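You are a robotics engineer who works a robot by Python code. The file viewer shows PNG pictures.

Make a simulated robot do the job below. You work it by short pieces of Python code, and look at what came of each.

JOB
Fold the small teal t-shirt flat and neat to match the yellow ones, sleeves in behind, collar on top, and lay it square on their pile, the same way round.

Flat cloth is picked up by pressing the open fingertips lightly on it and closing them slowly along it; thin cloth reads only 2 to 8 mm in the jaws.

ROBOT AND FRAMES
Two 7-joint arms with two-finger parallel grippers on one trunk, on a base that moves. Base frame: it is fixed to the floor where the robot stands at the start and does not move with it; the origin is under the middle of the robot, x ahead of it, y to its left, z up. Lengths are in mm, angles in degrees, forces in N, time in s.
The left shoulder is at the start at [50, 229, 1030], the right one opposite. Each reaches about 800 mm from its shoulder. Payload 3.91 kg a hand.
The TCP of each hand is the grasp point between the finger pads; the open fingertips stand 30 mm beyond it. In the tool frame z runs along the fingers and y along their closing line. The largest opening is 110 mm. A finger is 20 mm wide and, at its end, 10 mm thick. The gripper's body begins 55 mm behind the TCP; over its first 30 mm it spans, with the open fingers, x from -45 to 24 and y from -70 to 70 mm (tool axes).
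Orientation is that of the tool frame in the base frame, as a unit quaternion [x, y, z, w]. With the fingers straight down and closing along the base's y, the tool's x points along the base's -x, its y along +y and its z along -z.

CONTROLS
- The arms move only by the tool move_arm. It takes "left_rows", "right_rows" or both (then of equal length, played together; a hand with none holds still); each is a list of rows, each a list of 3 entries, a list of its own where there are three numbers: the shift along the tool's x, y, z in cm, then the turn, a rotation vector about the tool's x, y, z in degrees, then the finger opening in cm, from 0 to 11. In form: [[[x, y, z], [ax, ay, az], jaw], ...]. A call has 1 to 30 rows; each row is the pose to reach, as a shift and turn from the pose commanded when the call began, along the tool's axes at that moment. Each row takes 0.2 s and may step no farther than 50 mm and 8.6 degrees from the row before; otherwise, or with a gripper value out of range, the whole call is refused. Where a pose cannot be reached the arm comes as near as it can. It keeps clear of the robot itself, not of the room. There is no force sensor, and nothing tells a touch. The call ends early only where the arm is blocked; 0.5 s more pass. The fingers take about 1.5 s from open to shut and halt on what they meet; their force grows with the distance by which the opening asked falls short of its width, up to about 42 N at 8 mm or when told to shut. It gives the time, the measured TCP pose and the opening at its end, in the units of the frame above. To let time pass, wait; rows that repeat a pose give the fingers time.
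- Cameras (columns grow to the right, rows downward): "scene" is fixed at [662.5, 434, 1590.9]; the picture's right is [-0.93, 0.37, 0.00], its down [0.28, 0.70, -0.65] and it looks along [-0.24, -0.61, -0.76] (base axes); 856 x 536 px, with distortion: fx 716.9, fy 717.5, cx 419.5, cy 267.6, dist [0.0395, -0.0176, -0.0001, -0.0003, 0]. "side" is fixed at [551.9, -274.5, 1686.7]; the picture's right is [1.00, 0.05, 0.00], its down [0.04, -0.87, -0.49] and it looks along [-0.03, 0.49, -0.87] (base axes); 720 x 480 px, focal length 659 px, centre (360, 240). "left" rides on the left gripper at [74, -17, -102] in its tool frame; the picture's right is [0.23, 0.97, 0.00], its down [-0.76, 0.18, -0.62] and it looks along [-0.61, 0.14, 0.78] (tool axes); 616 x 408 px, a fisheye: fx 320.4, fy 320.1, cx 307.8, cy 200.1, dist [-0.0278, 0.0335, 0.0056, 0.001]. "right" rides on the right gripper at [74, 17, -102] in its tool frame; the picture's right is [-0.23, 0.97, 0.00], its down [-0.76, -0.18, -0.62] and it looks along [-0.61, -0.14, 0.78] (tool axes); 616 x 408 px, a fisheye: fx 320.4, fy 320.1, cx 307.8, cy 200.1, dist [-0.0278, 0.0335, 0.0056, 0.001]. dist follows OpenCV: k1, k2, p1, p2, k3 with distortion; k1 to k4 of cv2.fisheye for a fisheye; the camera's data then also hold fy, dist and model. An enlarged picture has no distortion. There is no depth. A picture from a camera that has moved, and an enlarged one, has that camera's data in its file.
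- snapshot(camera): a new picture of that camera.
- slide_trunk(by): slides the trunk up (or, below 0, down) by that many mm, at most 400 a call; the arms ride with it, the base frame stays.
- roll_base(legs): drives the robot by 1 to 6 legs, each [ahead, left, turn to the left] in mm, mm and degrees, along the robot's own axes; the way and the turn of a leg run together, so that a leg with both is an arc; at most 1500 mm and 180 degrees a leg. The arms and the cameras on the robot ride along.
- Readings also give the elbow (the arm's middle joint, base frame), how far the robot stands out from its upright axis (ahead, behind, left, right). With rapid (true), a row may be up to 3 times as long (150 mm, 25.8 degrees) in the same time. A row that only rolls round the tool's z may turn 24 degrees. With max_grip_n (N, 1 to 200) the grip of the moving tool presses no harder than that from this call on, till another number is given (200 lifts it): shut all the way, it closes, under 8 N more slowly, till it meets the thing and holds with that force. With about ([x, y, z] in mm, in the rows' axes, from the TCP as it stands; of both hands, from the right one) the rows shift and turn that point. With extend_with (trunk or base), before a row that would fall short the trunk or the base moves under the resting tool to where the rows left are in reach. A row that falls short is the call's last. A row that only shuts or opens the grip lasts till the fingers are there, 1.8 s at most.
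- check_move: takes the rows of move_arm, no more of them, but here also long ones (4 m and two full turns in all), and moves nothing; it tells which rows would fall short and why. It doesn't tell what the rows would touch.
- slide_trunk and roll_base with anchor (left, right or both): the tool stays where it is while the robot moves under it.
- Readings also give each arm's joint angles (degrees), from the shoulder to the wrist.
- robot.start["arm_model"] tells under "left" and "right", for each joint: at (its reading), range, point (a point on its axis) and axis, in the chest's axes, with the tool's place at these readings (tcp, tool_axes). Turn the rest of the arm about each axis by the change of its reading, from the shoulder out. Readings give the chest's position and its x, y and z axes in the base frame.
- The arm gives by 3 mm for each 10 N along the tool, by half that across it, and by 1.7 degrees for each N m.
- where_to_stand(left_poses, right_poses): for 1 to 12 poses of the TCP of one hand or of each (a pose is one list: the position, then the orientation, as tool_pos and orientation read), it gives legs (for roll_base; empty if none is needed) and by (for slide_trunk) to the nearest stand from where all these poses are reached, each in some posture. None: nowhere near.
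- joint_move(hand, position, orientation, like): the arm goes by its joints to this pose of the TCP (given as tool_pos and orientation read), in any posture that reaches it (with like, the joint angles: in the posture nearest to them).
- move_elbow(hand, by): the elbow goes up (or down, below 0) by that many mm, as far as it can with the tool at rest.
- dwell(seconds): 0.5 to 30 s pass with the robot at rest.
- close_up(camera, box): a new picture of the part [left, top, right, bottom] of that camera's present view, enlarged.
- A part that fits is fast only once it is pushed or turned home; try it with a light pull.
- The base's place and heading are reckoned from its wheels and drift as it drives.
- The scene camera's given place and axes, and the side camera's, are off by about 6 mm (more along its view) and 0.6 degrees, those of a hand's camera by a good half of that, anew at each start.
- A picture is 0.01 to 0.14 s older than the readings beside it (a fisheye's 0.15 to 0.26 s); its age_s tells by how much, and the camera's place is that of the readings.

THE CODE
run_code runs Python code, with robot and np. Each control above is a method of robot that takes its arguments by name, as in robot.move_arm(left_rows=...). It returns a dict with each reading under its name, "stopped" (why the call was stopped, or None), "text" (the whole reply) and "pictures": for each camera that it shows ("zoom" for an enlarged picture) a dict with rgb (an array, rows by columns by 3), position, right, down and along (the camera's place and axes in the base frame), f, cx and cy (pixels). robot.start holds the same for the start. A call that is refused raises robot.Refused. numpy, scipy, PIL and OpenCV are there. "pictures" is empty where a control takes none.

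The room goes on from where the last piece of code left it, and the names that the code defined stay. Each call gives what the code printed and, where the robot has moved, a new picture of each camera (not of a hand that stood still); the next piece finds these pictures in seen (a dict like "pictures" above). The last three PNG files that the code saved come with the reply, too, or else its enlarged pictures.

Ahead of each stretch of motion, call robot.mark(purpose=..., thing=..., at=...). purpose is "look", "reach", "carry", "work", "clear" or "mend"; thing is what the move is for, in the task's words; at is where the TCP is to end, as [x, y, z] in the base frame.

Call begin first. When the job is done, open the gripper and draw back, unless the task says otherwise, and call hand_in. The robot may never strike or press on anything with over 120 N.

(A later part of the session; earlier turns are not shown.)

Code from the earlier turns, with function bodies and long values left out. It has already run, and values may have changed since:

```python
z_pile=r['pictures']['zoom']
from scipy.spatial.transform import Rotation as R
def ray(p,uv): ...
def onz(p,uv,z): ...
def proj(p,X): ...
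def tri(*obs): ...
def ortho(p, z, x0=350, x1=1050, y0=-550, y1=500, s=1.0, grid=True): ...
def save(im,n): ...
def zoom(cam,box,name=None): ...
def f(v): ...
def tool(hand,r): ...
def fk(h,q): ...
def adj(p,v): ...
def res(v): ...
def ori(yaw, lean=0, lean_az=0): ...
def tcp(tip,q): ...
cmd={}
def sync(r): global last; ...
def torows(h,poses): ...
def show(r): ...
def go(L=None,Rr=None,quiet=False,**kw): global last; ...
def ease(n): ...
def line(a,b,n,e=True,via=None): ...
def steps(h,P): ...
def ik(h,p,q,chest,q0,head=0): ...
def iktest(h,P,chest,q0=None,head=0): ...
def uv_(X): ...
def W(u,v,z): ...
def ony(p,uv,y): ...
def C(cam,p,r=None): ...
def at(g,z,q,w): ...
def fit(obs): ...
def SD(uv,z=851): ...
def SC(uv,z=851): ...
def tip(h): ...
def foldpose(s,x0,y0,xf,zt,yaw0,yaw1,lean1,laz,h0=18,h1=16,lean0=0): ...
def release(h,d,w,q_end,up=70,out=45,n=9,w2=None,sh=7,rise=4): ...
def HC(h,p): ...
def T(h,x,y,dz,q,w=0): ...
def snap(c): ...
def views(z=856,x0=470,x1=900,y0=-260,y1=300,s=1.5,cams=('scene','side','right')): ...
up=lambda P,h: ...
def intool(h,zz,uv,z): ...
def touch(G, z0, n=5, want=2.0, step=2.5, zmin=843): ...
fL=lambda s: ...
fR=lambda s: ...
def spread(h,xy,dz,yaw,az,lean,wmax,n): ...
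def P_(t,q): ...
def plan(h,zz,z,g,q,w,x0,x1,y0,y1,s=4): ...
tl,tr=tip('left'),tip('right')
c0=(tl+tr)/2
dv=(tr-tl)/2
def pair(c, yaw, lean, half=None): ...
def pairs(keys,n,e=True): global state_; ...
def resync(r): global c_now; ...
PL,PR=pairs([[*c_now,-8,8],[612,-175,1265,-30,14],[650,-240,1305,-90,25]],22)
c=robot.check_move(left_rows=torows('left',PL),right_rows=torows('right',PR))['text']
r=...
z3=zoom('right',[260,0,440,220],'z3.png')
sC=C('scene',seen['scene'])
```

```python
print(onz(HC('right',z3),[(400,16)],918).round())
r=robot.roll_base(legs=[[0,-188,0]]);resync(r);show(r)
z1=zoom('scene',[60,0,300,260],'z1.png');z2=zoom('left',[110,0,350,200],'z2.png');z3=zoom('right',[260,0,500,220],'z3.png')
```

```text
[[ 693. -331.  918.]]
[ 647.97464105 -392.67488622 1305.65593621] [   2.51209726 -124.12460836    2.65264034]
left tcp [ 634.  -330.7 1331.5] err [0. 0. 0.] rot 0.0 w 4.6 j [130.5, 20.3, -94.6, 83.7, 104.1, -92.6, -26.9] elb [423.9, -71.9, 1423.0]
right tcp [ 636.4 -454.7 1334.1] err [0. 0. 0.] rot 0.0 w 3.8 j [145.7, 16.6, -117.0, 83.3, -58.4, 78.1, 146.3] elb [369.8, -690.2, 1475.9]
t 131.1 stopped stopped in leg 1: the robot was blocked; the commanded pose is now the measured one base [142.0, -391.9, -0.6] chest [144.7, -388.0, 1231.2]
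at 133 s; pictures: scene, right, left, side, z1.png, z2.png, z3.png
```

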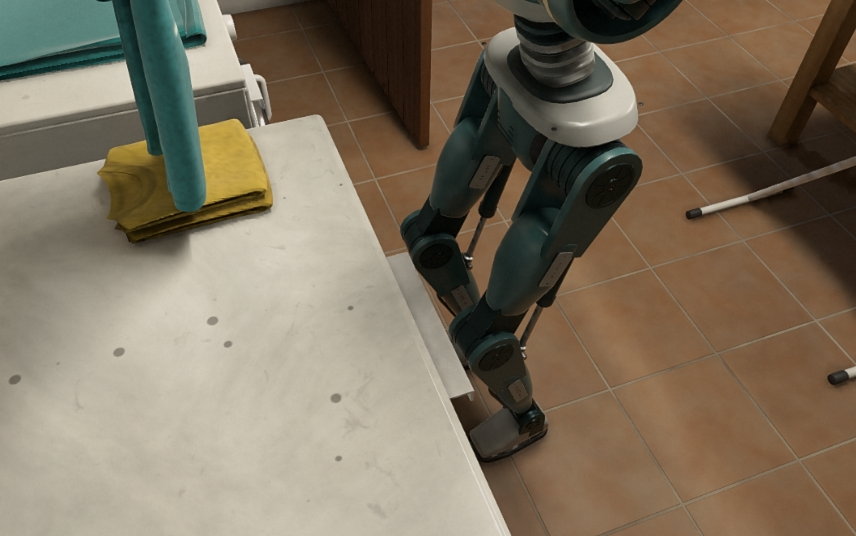

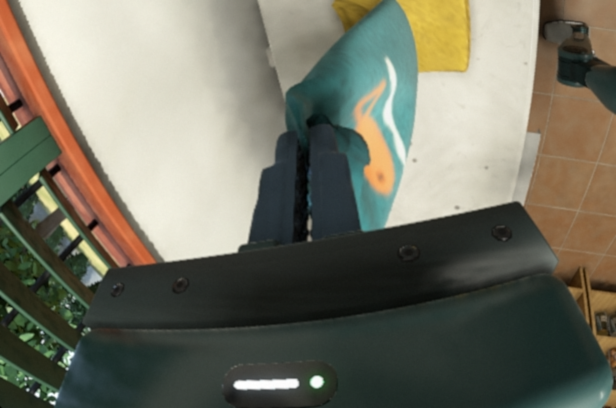

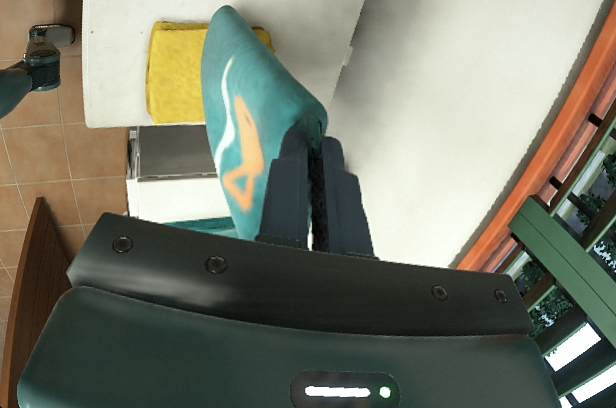

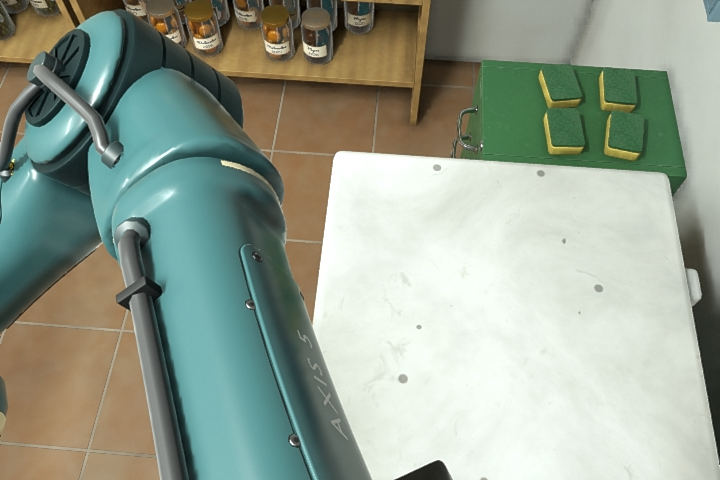

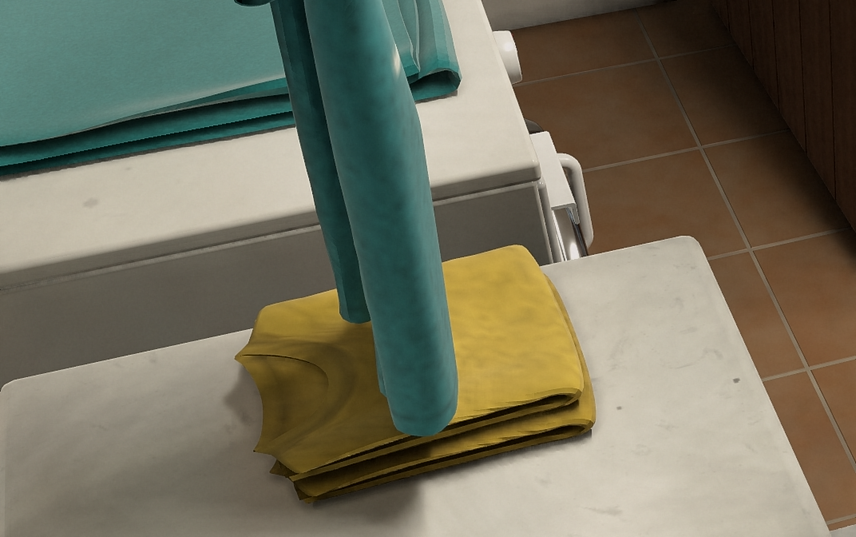

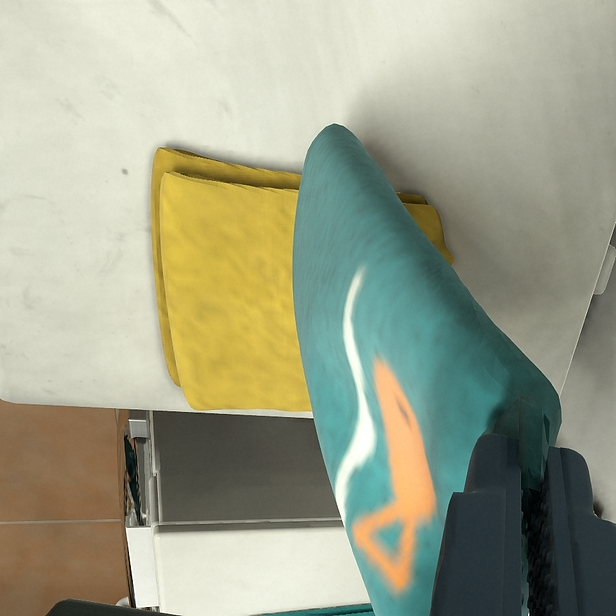

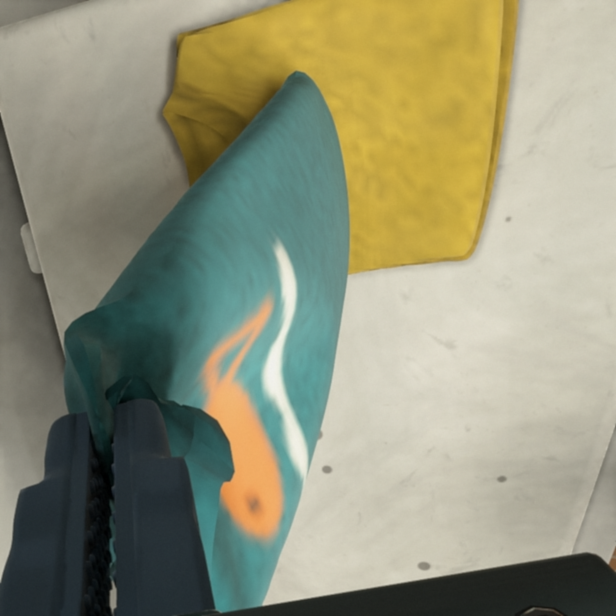

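```python
print(r['text'])
a=sC['rgb'].astype(int);b=seen['scene']['rgb'].astype(int)
save(np.clip(np.abs(a-b)*4,0,255).astype(np.uint8),'d.png')
print('rack feet',SC([(690,214),(833,378)],10).round(),'wood leg',SC([(783,143)],0).round(),'left foot',SC([(472,440),(545,425)],20).round())
zz=zoom('right',[500,0,616,130],'z1.png');zz=zoom('left',[0,0,130,130],'z2.png')
```

```text
clock: 131.1
left_tool_pos: [634.0, -330.7, 1331.5]
left_orientation: [0.692, 0.688, 0.155, 0.152]
left_grip_width: 4.6
left_joint angles: [130.5, 20.3, -94.6, 83.7, 104.1, -92.6, -26.9]
left_elbow: [423.9, -71.9, 1423.0]
right_tool_pos: [636.4, -454.7, 1334.1]
right_orientation: [-0.688, 0.692, -0.155, 0.155]
right_grip_width: 3.8
right_joint angles: [145.7, 16.6, -117.0, 83.3, -58.4, 78.1, 146.3]
right_elbow: [369.8, -690.2, 1475.9]
trunk travel left (down, up): [-451.0, 52.0]
robot x, y, heading: [142.0, -391.9, -0.6]
stands out: [520.0, 300.0, 380.0, 370.0]
chest position: [144.7, -388.0, 1231.2]
chest axes: [[1.0, -0.0066, 0.0], [0.0066, 1.0, 0.0001], [0.0, -0.0001, 1.0]]
stopped in leg 1: the robot was blocked; the commanded pose is now the measured one
rack feet [[-708. -723.   10.]
 [-686.  -96.   10.]] wood leg [[-1213.  -898.     0.]] left foot [[ 241. -275.   20.]
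 [  60. -245.   20.]]
at 133 s; pictures: d.png, z1.png, z2.png
```

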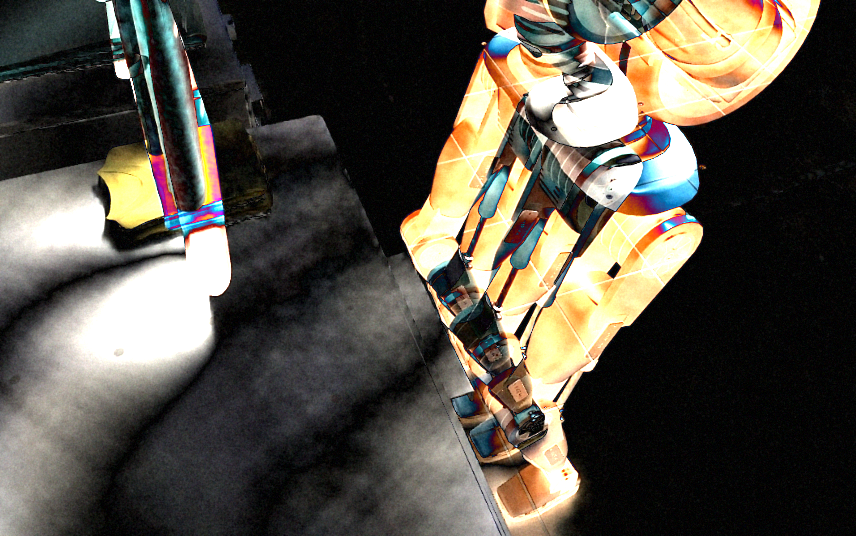

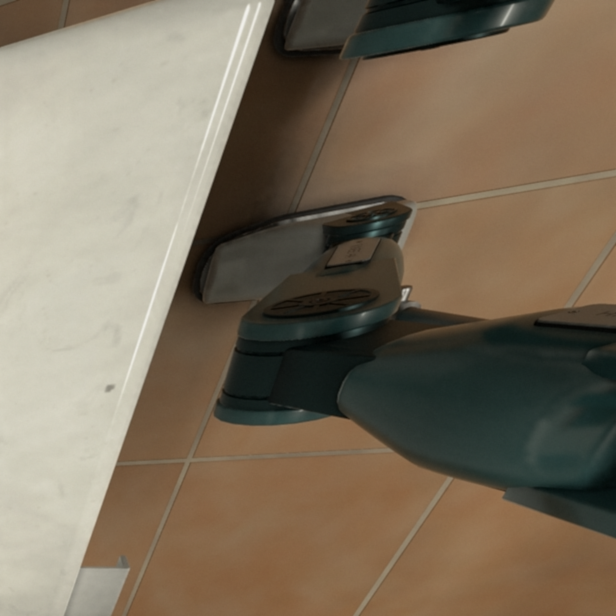

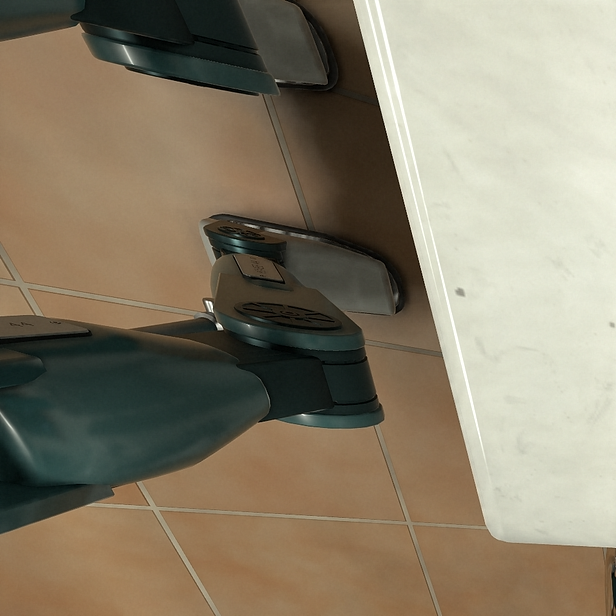

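```python
L_,R_=C('left',z2),C('right',z3)
print('L pile',onz(L_,[(166,175),(193,407),(432,208)],889).round(1).tolist(),'speck',onz(L_,[(124,171)],850).round(1))
print('R pile',onz(R_,[(470,258),(180,35),(164,112)],890).round(1).tolist(),'speck',onz(R_,[(508,219)],851).round(1))
print('camera frame speck',SC((341,185),849).round(1), onz(C('scene',z_pile),[(706,322)],849).round(1))
print('hem',onz(L_,[(335,125)],919).round(1),onz(R_,[(299,72)],920).round(1))
```

```text
L pile [[579.3, -356.8, 889.0], [580.6, -522.2, 889.0], [762.9, -349.0, 889.0]] speck [[ 554.2 -365.9  850. ]]
R pile [[577.5, -353.0, 890.0], [770.1, -524.2, 890.0], [790.4, -482.9, 890.0]] speck [[ 555.8 -365.2  851. ]]
camera frame speck [[ 472.2 -357.5  849. ]] [[ 558.6 -361.4  849. ]]
hem [[ 680.2 -306.1  919. ]] [[ 684.6 -488.5  920. ]]
at 133 s; pictures: none, as the robot has not moved
```

```python
yc=-430.5
P1=pairs([[*c_now,-90,25],[715,-425,1303,-90,30],[762,yc,1293,-90,33]],11)
P2=pairs([[762,yc,1293,-90,33],[757,yc,1274,-90,32],[725,yc,1245,-90,27],[690,yc,1205,-90,21]],14)
PL,PR=P1[0]+P2[0],P1[1]+P2[1]
c=robot.check_move(left_rows=torows('left',PL),right_rows=torows('right',PR))['text'];print(c,steps('left',PL),steps('right',PR))
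if c.startswith('every'):
    robot.mark(purpose='carry',thing='lay the hem half of the teal t-shirt on the yellow pile',at=[585,-494,1095])
    r=go(PL,PR)
    z1=zoom('scene',[60,40,300,260],'z1.png');z2=zoom('left',[130,0,400,200],'z2.png');z3=zoom('right',[220,0,490,220],'z3.png')
```

```text
every row is in reach (np.float64(13.9), np.float64(1.4)) (np.float64(13.9), np.float64(1.4))
left tcp [ 678.1 -367.3 1231.6] err [ 0.4 -0.1  0.2] rot 0.2 w 4.6 j [119.0, 13.9, -98.4, 79.0, 98.7, -85.4, -25.2] elb [465.0, -106.1, 1376.0]
right tcp [ 681.1 -493.4 1234.9] err [0.4 0.4 0.3] rot 0.1 w 3.8 j [135.6, 20.6, -122.9, 86.0, -63.7, 70.0, 143.4] elb [407.1, -711.9, 1434.9]
t 138.0 stopped None base [142.0, -391.9, -0.6] chest [144.9, -387.8, 1230.9]
at 139 s; pictures: scene, right, left, side, z1.png, z2.png, z3.png
```

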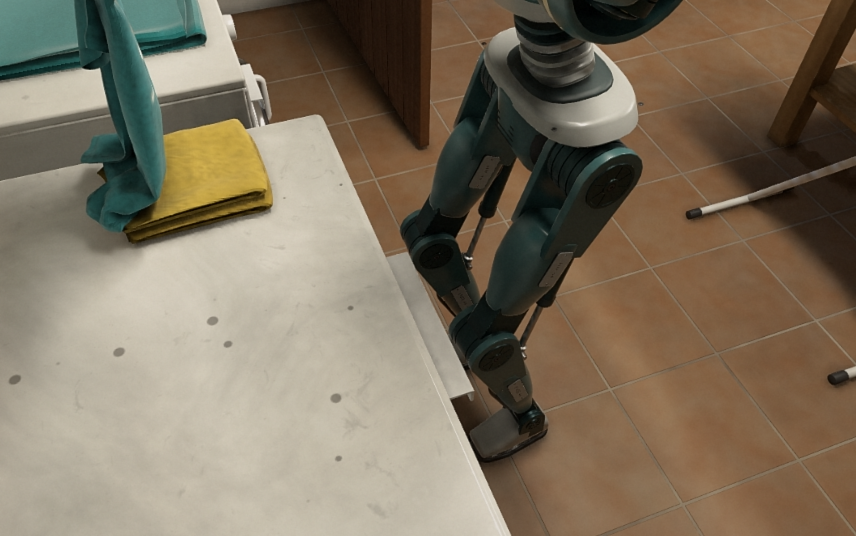

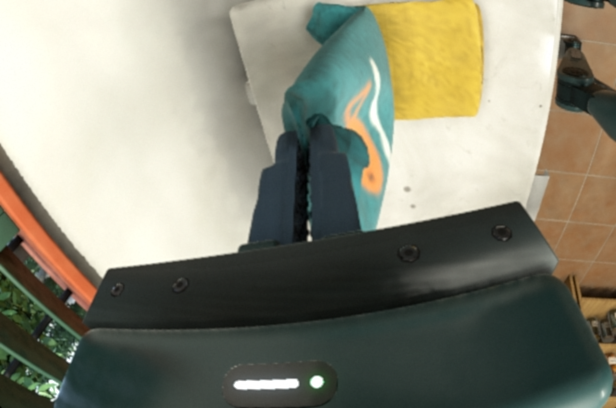

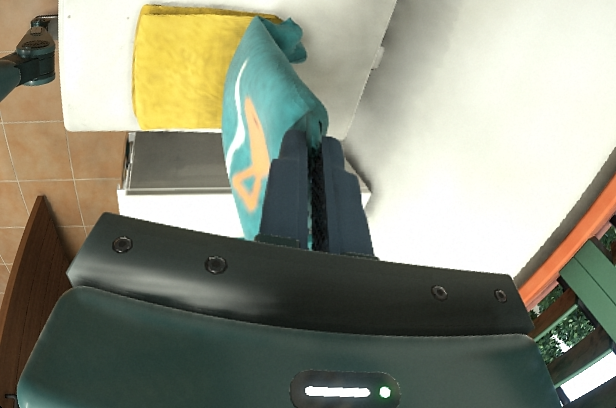

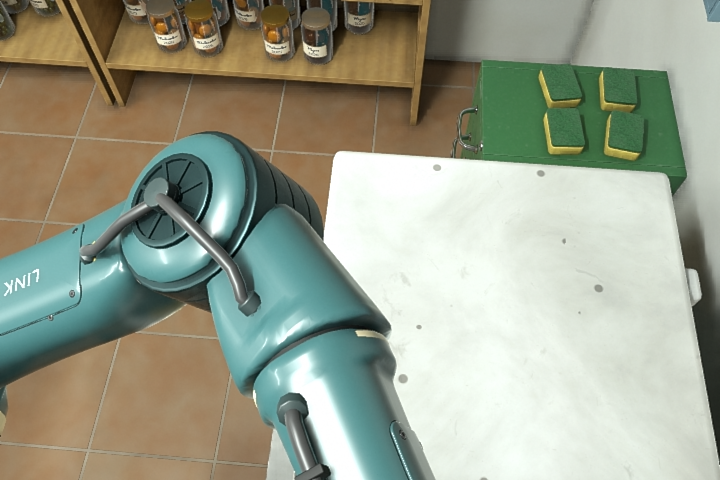

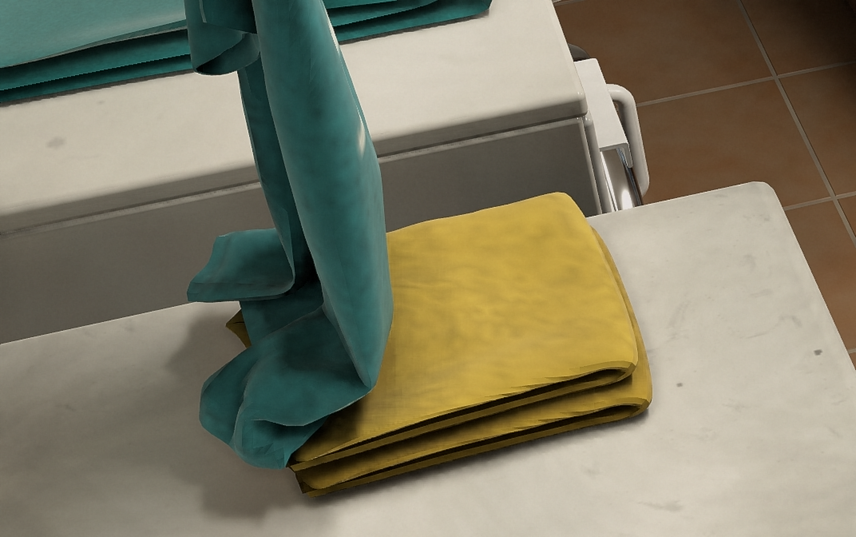

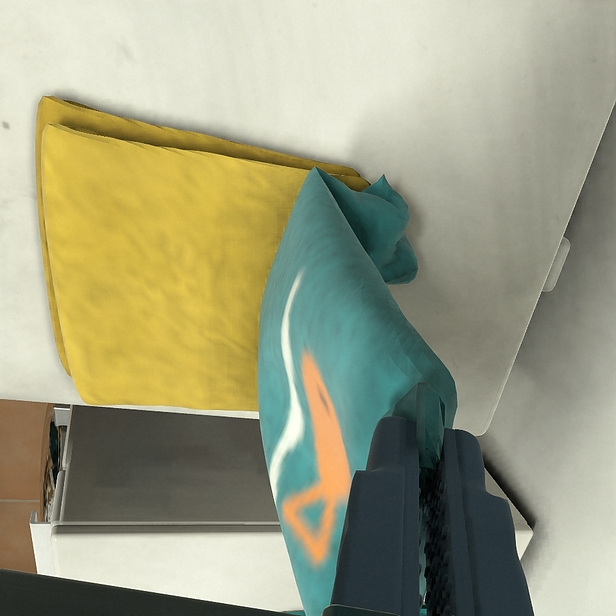

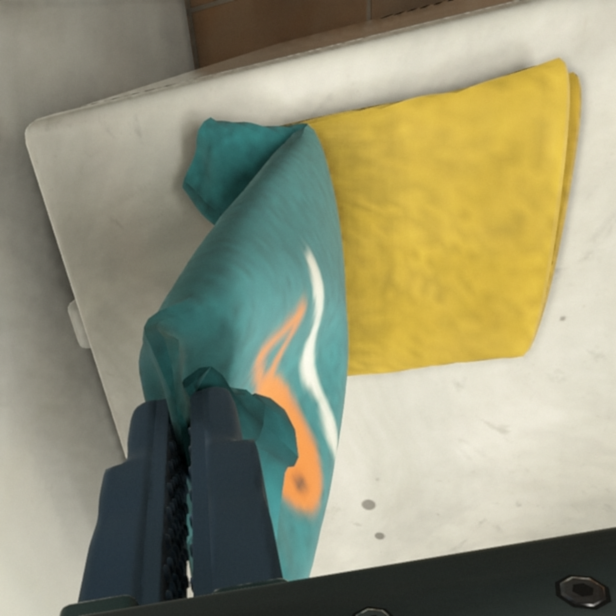

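```python
OFF={'left':np.array([-4,-4.5,0]),'right':np.array([-3.5,-4,0])}
def CT(p):
    q=C('scene',p);q['position']=q['position']+[-4,-4.3,1];return q   # scene camera in the arms' frame
S_,L_,R_=CT(z1),C('left',z2),C('right',z3)
print('near corner',tri((S_,(287,467)),(L_,(385,175))))
print('near bend',tri((S_,(372,390)),(L_,(316,166))))
print('near flap',tri((S_,(203,420)),(L_,(417,275))))
print('far corner',tri((S_,(217,236)),(R_,(210,119))))
print('far flap',tri((S_,(187,300)),(R_,(184,186))))
```

```text
near corner (array([ 776.7, -343.5,  886.8]), [0.0, 0.0])
near bend (array([ 720.2, -342.6,  925.7]), [0.3, 0.3])
near flap (array([ 817.2, -404.1,  882.4]), [0.4, 0.4])
far corner (array([ 784. , -538.7,  902.6]), [5.1, 5.1])
far flap (array([ 812.5, -502.7,  890.2]), [1.5, 1.5])
at 139 s; pictures: none, as the robot has not moved
```

```python
PL,PR=pairs([[690,yc,1205,-90,21],[640,yc,1175,-90,15],[572,yc,1122,-90,8]],13)
c=robot.check_move(left_rows=torows('left',PL),right_rows=torows('right',PR))['text'];print(c,steps('left',PL),steps('right',PR))
if c.startswith('every'):
    r=go(PL,PR)
    z1=zoom('scene',[60,40,300,260],'z1.png');z2=zoom('left',[190,0,490,220],'z2.png');z3=zoom('right',[130,0,430,220],'z3.png')
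```

```text
every row is in reach (np.float64(14.0), np.float64(1.3)) (np.float64(14.0), np.float64(1.3))
left tcp [ 565.6 -368.  1149.4] err [-0.7 -0.8 -0.7] rot 0.1 w 4.6 j [115.4, 19.4, -99.3, 101.9, 105.3, -83.7, -9.4] elb [468.1, -77.0, 1356.0]
right tcp [ 569.2 -492.9 1153.5] err [-0.1  0.9  0.2] rot 0.5 w 3.8 j [136.2, 26.7, -124.2, 109.3, -61.1, 67.1, 156.0] elb [397.1, -743.0, 1428.0]
t 141.9 stopped None base [142.0, -391.9, -0.6] chest [144.7, -387.8, 1230.8]
at 142 s; pictures: scene, right, left, side, z1.png, z2.png, z3.png
```

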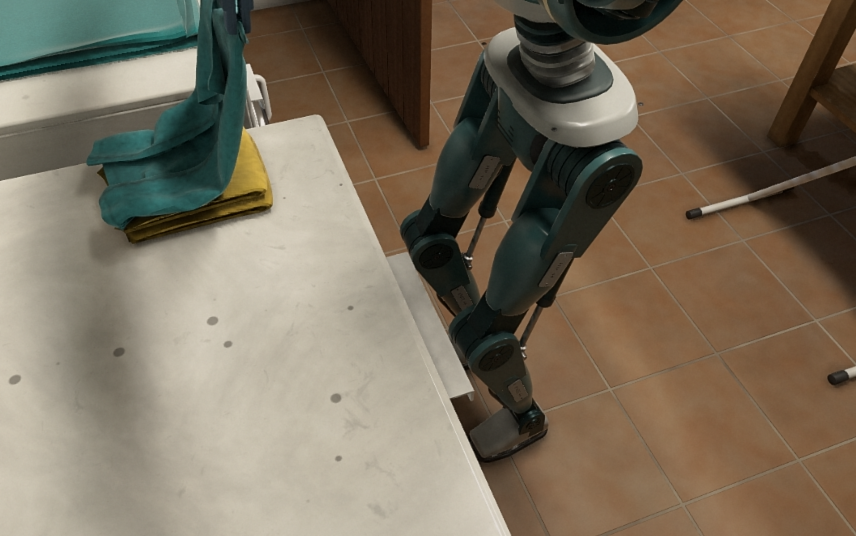

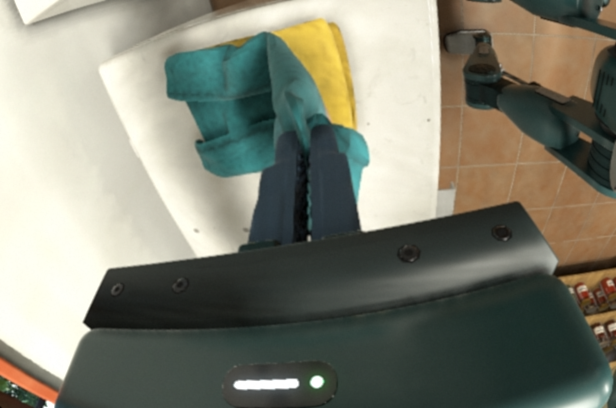

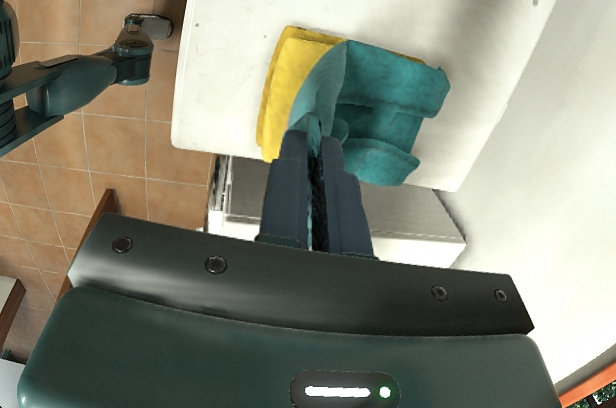

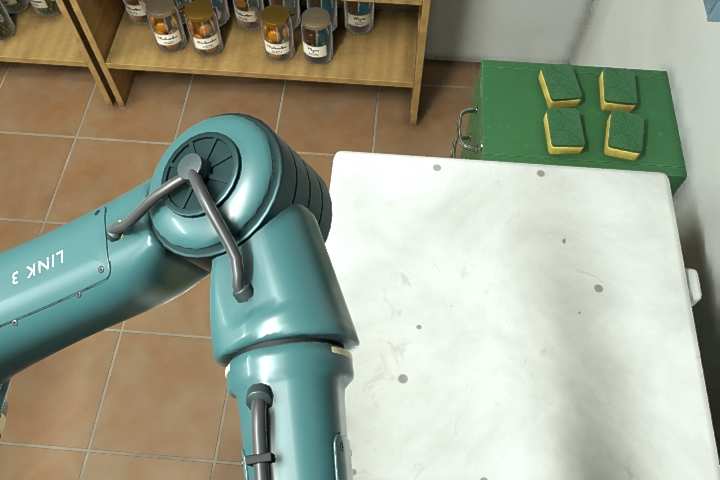

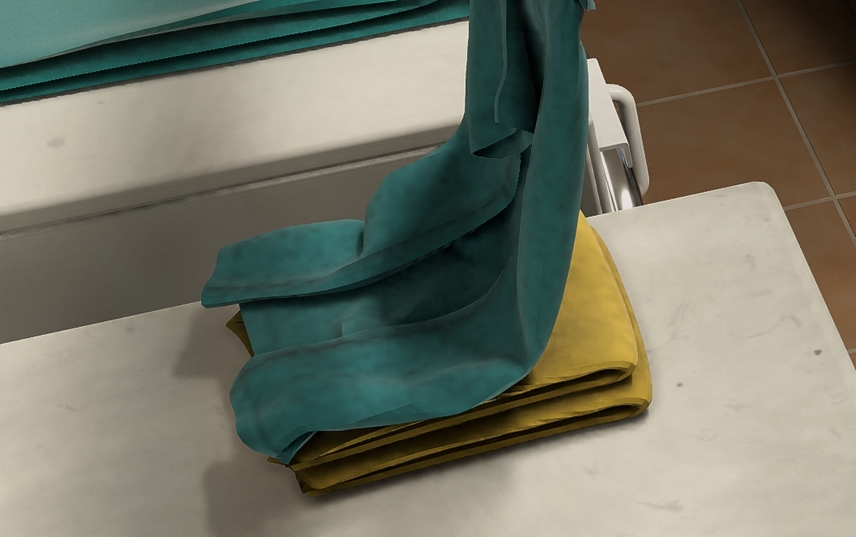

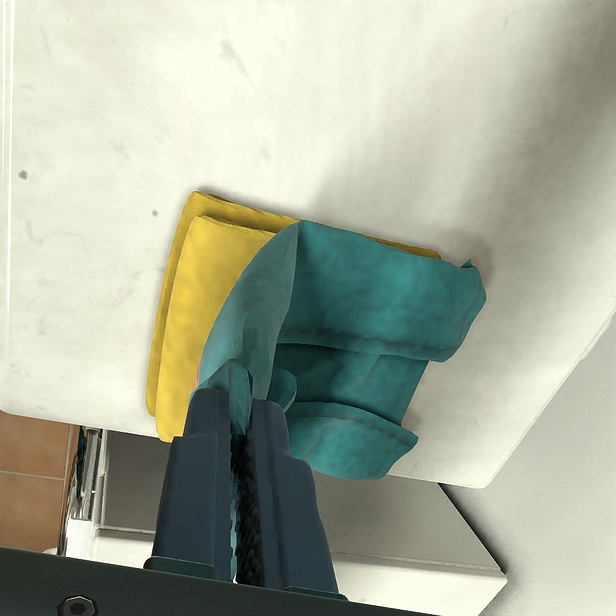

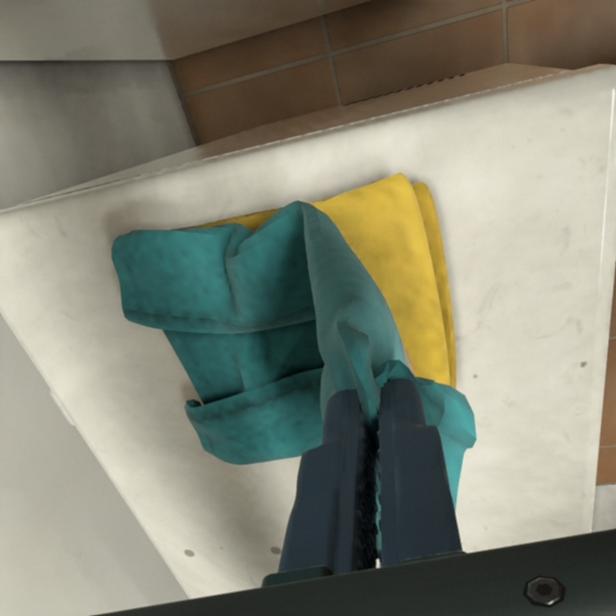

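```python
S_,L_,R_=CT(z1),C('left',z2),C('right',z3)
print('near corner',tri((S_,(287,464)),(L_,(470,260))))
print('near bend',tri((S_,(530,372)),(L_,(301,221))))
print('near flap',tri((S_,(243,362)),(L_,(445,360)),(R_,(187,403))))
print('far flap',tri((S_,(203,305)),(L_,(418,437)),(R_,(126,316))))
print('far corner',tri((S_,(220,249)),(L_,(383,477)),(R_,(115,239))))
print('kink',tri((S_,(364,222)),(R_,(240,226))))
print('far bend',tri((S_,(447,143)),(R_,(300,202))))
print('mid hem',tri((S_,(243,310)),(R_,(165,332))))
save(np.hstack([ortho(L_,900,540,840,-570,-300,s=2),ortho(R_,900,540,840,-570,-300,s=2)]),'o1.png')
```

```text
near corner (array([ 775. , -344.8,  886.2]), [1.8, 1.8])
near bend (array([ 637.3, -342.5,  909.7]), [0.7, 0.7])
near flap (array([ 782.5, -409.5,  909.3]), [3.2, 4.5, 1.9])
far flap (array([ 801.3, -482. ,  899.7]), [2.3, 4.5, 2.6])
far corner (array([ 786. , -530.3,  897.9]), [4.0, 1.5, 2.6])
kink (array([ 698. , -520.4,  900.2]), [6.7, 6.7])
far bend (array([ 639.5, -529.1,  938.1]), [4.0, 4.0])
mid hem (array([ 779.9, -464.2,  902.3]), [2.2, 2.2])
at 142 s; pictures: o1.png
```

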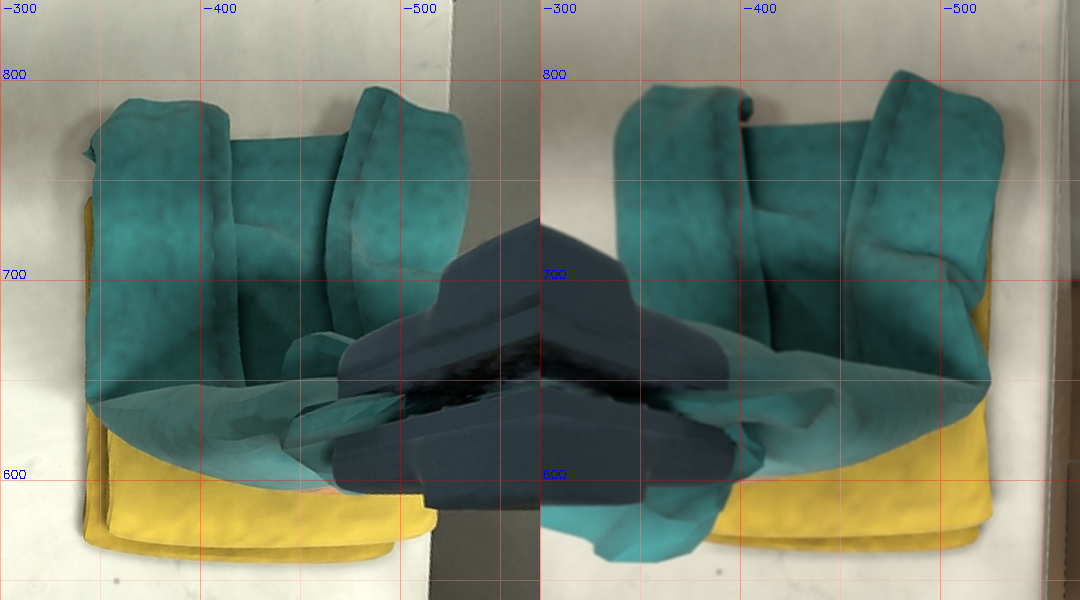

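```python
PL,PR=pairs([[572,yc,1122,-90,8],[550,yc,1092,-90,4],[534,yc,1060,-90,0]],8)
c=robot.check_move(left_rows=torows('left',PL),right_rows=torows('right',PR))['text'];print(c,steps('left',PL),steps('right',PR))
if c.startswith('every'):
    r=go(PL,PR)
    z1=zoom('scene',[70,40,310,260],'z1.png')
    z2=zoom('left',[210,0,520,240]);z3=zoom('right',[100,0,410,240])
    L_,R_=C('left',z2),C('right',z3)
    save(np.hstack([z2['rgb'],z3['rgb']]),'z2.png')
    save(np.hstack([ortho(L_,900,540,840,-570,-300,s=2),ortho(R_,900,540,840,-570,-300,s=2)]),'o1.png')
```

```text
every row is in reach (np.float64(11.5), np.float64(1.3)) (np.float64(11.5), np.float64(1.3))
left tcp [ 532.8 -367.7 1088.2] err [ 0.3 -0.4 -0.2] rot 0.2 w 4.6 j [109.2, 19.6, -102.4, 106.2, 105.9, -79.8, -6.2] elb [480.0, -76.1, 1325.9]
right tcp [ 536.1 -493.3 1091.5] err [ 0.6  0.4 -0.1] rot 0.4 w 3.8 j [130.1, 26.2, -126.8, 113.9, -61.4, 63.3, 158.9] elb [417.9, -741.1, 1406.0]
t 144.2 stopped None base [142.0, -391.9, -0.6] chest [144.7, -387.8, 1231.6]
at 144 s; pictures: scene, right, left, side, z1.png, z2.png, o1.png
```

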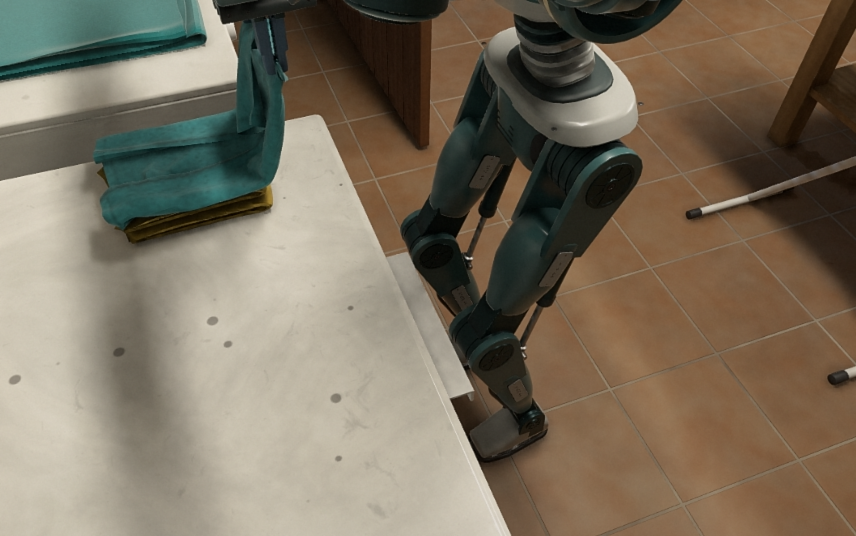

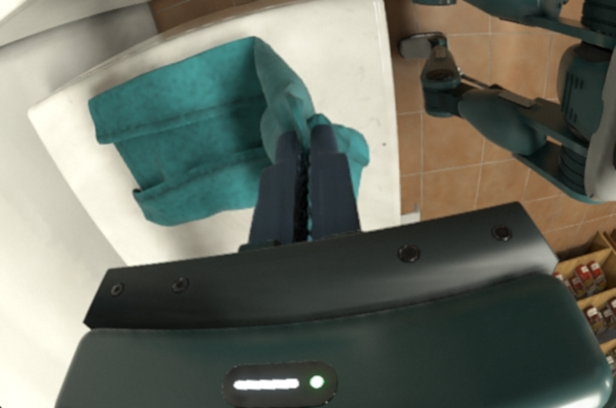

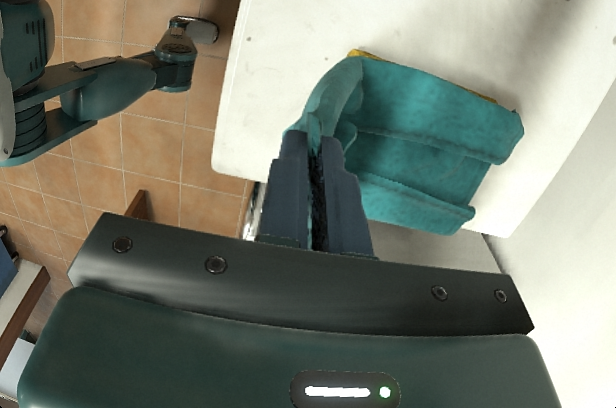

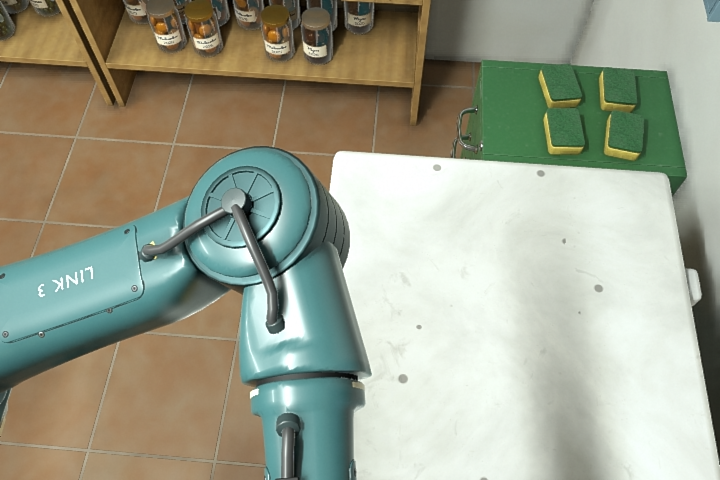

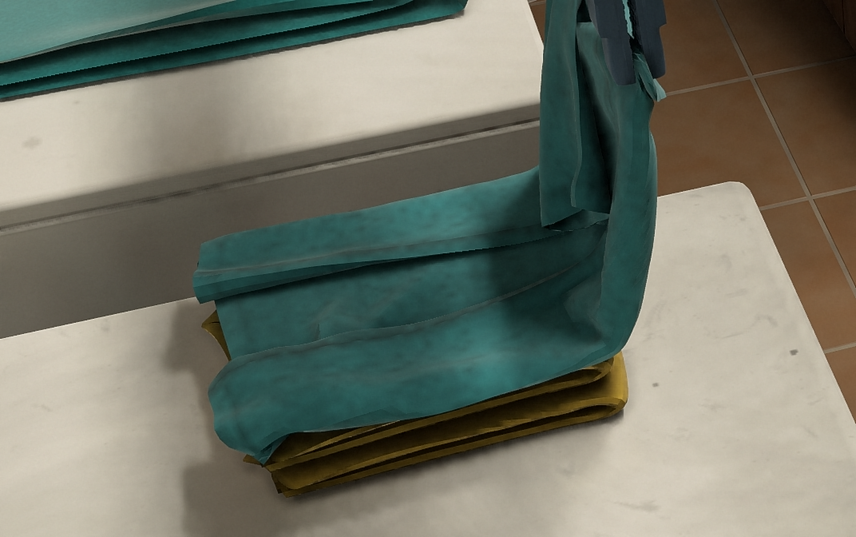

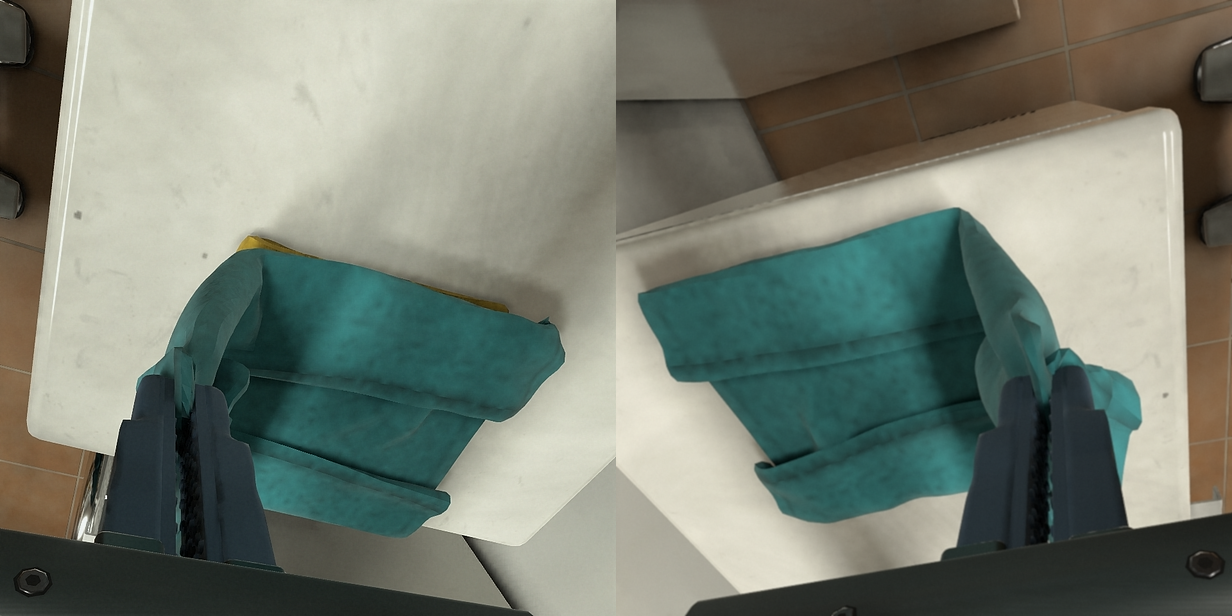

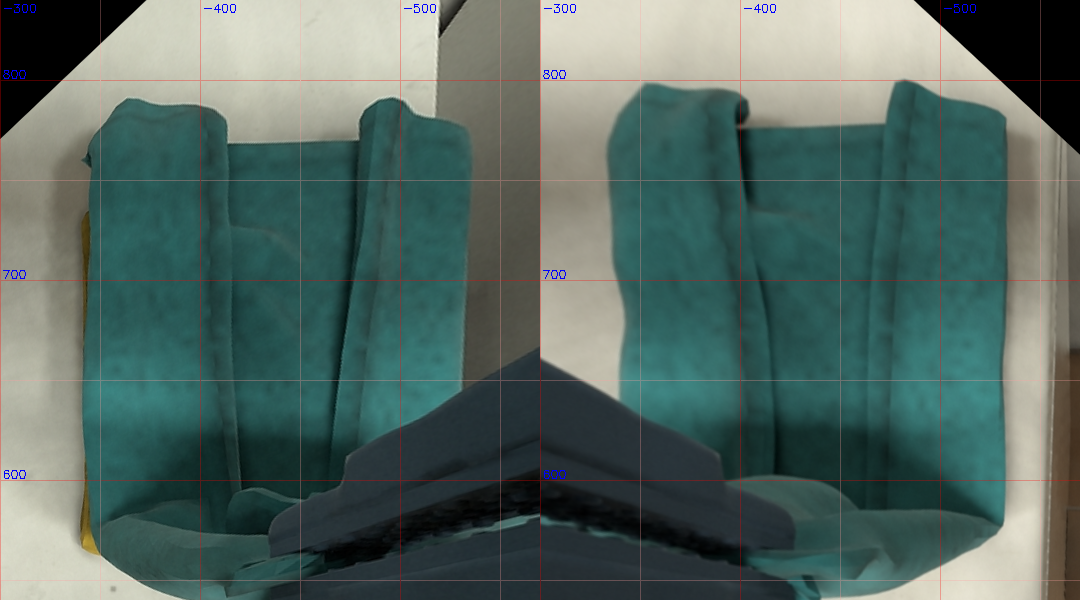

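```python
PL,PR=pairs([[534,yc,1060,-90,0],[595,yc,1064,-90,0],[670,yc,1020,-90,0],[718,yc,968,-90,-2],[738,yc,936,-90,-3]],22)
c=robot.check_move(left_rows=torows('left',PL),right_rows=torows('right',PR))['text'];print(c,steps('left',PL),steps('right',PR))
def look(z=915):
    global z1,z2,z3,S_,L_,R_
    z1=zoom('scene',[70,70,310,260],'z1.png')
    z2=zoom('left',[90,0,430,260]);z3=zoom('right',[190,0,530,260])
    S_,L_,R_=CT(z1),C('left',z2),C('right',z3)
    save(np.hstack([z2['rgb'],z3['rgb']]),'z2.png')
    save(np.hstack([ortho(p,z,540,840,-570,-300,s=1.7) for p in(C('left',snap('left')),C('right',snap('right')),S_)]),'o1.png')
if c.startswith('every'):
    robot.mark(purpose='work',thing='fold the collar half of the teal t-shirt over, on the pile',at=PR[-1][0].tolist())
    r=go(PL,PR);look()
```

```text
every row is in reach (np.float64(16.6), np.float64(0.5)) (np.float64(16.6), np.float64(0.5))
left tcp [ 737.5 -368.1  964.5] err [-0.6 -0.9  0.1] rot 0.4 w 4.6 j [86.8, -3.5, -105.0, 35.1, 102.2, -80.9, -51.7] elb [503.0, -200.1, 1208.0]
right tcp [ 741.2 -493.4  967.9] err [0.1 0.4 0.3] rot 0.2 w 3.8 j [96.1, 5.9, -126.0, 46.8, -58.0, 72.0, 122.5] elb [503.1, -635.0, 1251.9]
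t 149.3 stopped None base [142.0, -391.9, -0.6] chest [144.5, -387.8, 1231.1]
at 149 s; pictures: scene, right, left, side, z1.png, z2.png, o1.png
```

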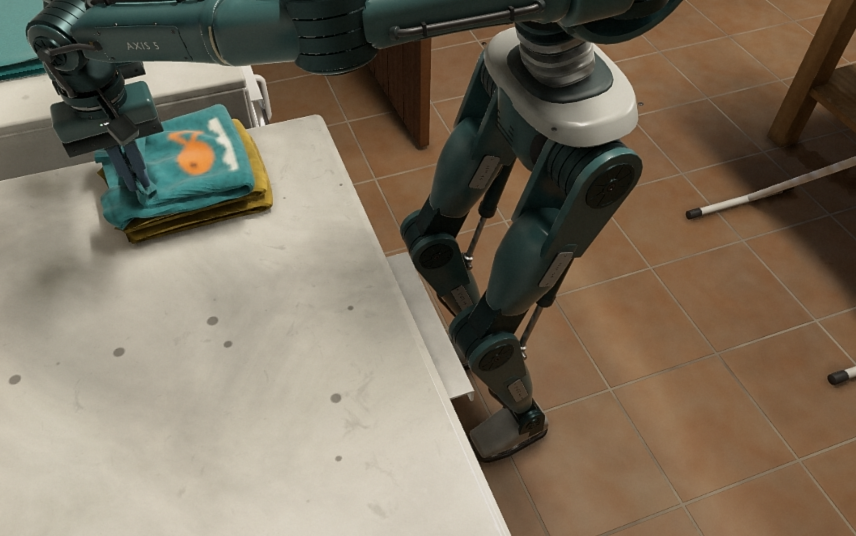

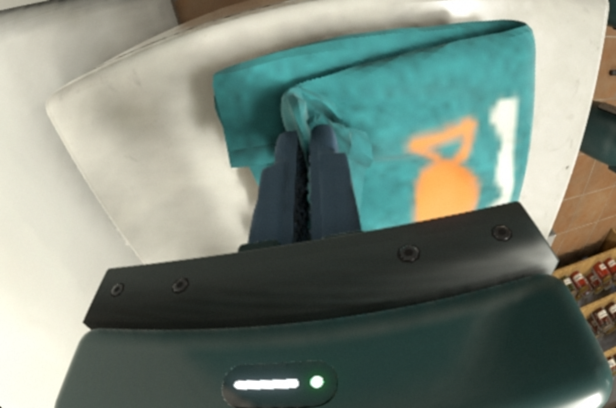

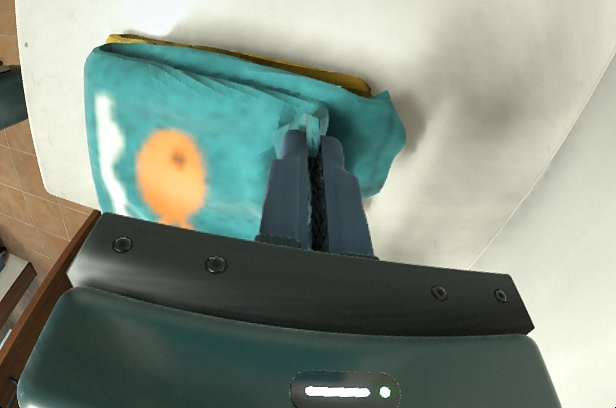

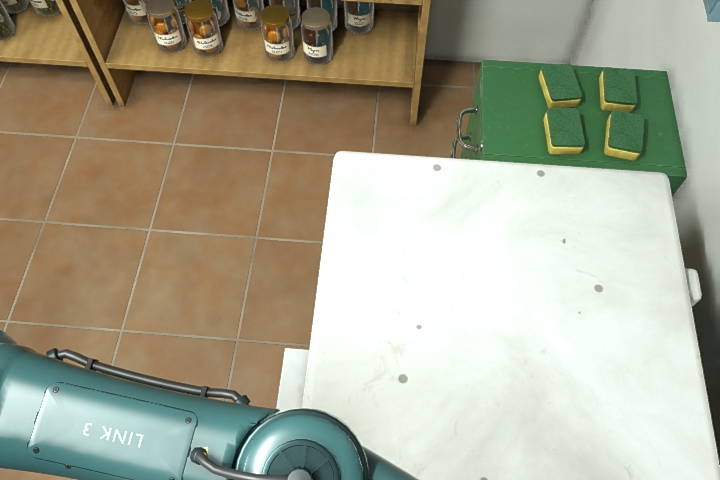

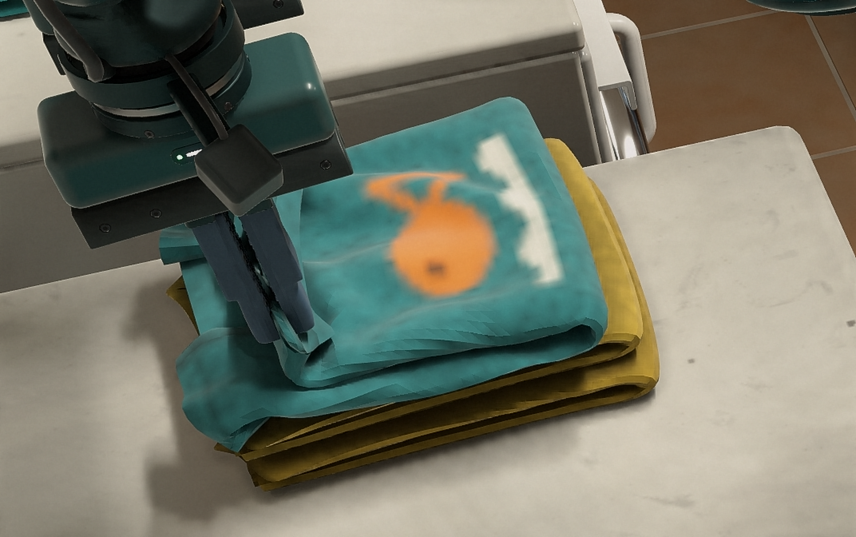

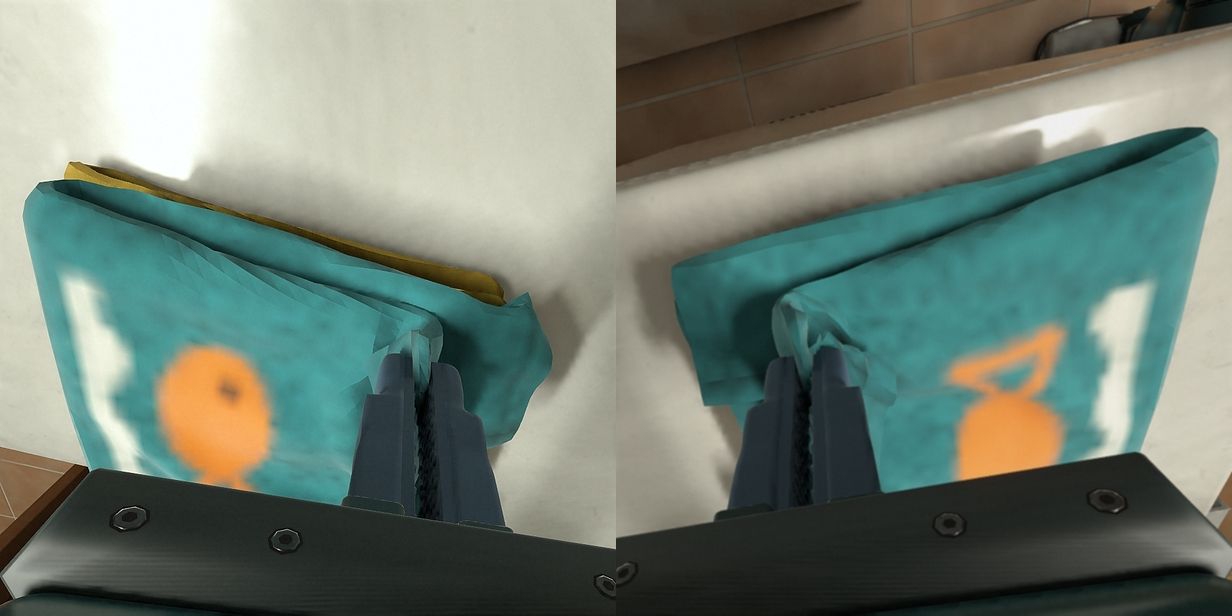

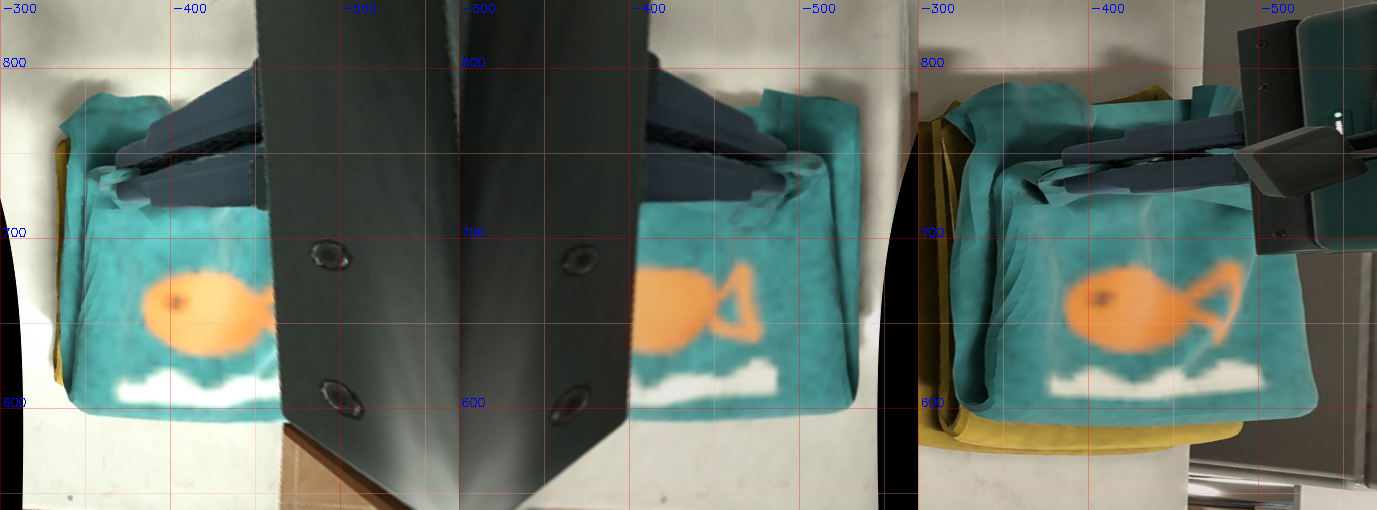

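```python
print('fold near',tri((S_,(603,320)),(L_,(38,185))),'eye',tri((S_,(436,268)),(L_,(227,389))),'far',tri((S_,(512,99)),(R_,(595,137))))
PL,PR=pairs([[738,yc,936,-90,-3],[730,yc,928,-90,-3]],4)
keep=dict(cmd);cmd['left'],cmd['right']=PL[-1],PR[-1]
PL+=release('left',[1,0,0],26,ori(-90,6,0),up=55,out=-10,w2=16,n=7,sh=6,rise=3);PR+=release('right',[1,0,0],26,ori(-270,6,0),up=55,out=-10,w2=16,n=7,sh=6,rise=3)
cmd.update(keep)
c=robot.check_move(left_rows=torows('left',PL),right_rows=torows('right',PR))['text'];print(c,steps('left',PL),steps('right',PR))
if c.startswith('every'):
    robot.mark(purpose='clear',thing='shoulders of the teal t-shirt',at=PR[-1][0].tolist())
    r=go(PL,PR);look()
```

```text
fold near (array([ 597. , -345. ,  908.4]), [2.2, 2.2]) eye (array([ 664.5, -397.1,  923.5]), [0.6, 0.6]) far (array([ 601.2, -529.6,  915.7]), [0.9, 0.9])
every row is in reach (np.float64(11.3), np.float64(1.7)) (np.float64(11.3), np.float64(1.7))
left tcp [ 714.7 -367.5 1011.6] err [-0.7 -0.2  0.4] rot 0.3 w 15.6 j [96.4, 7.2, -108.0, 63.2, 98.6, -74.1, -34.9] elb [505.0, -141.0, 1259.0]
right tcp [ 718.1 -493.3 1015.1] err [-0.3  0.4  0.7] rot 0.2 w 16.0 j [106.7, 14.6, -125.0, 70.7, -67.5, 63.9, 137.3] elb [487.1, -682.0, 1307.0]
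t 152.9 stopped None base [142.0, -391.9, -0.6] chest [144.7, -387.8, 1230.6]
at 154 s; pictures: scene, right, left, side, z1.png, z2.png, o1.png
```

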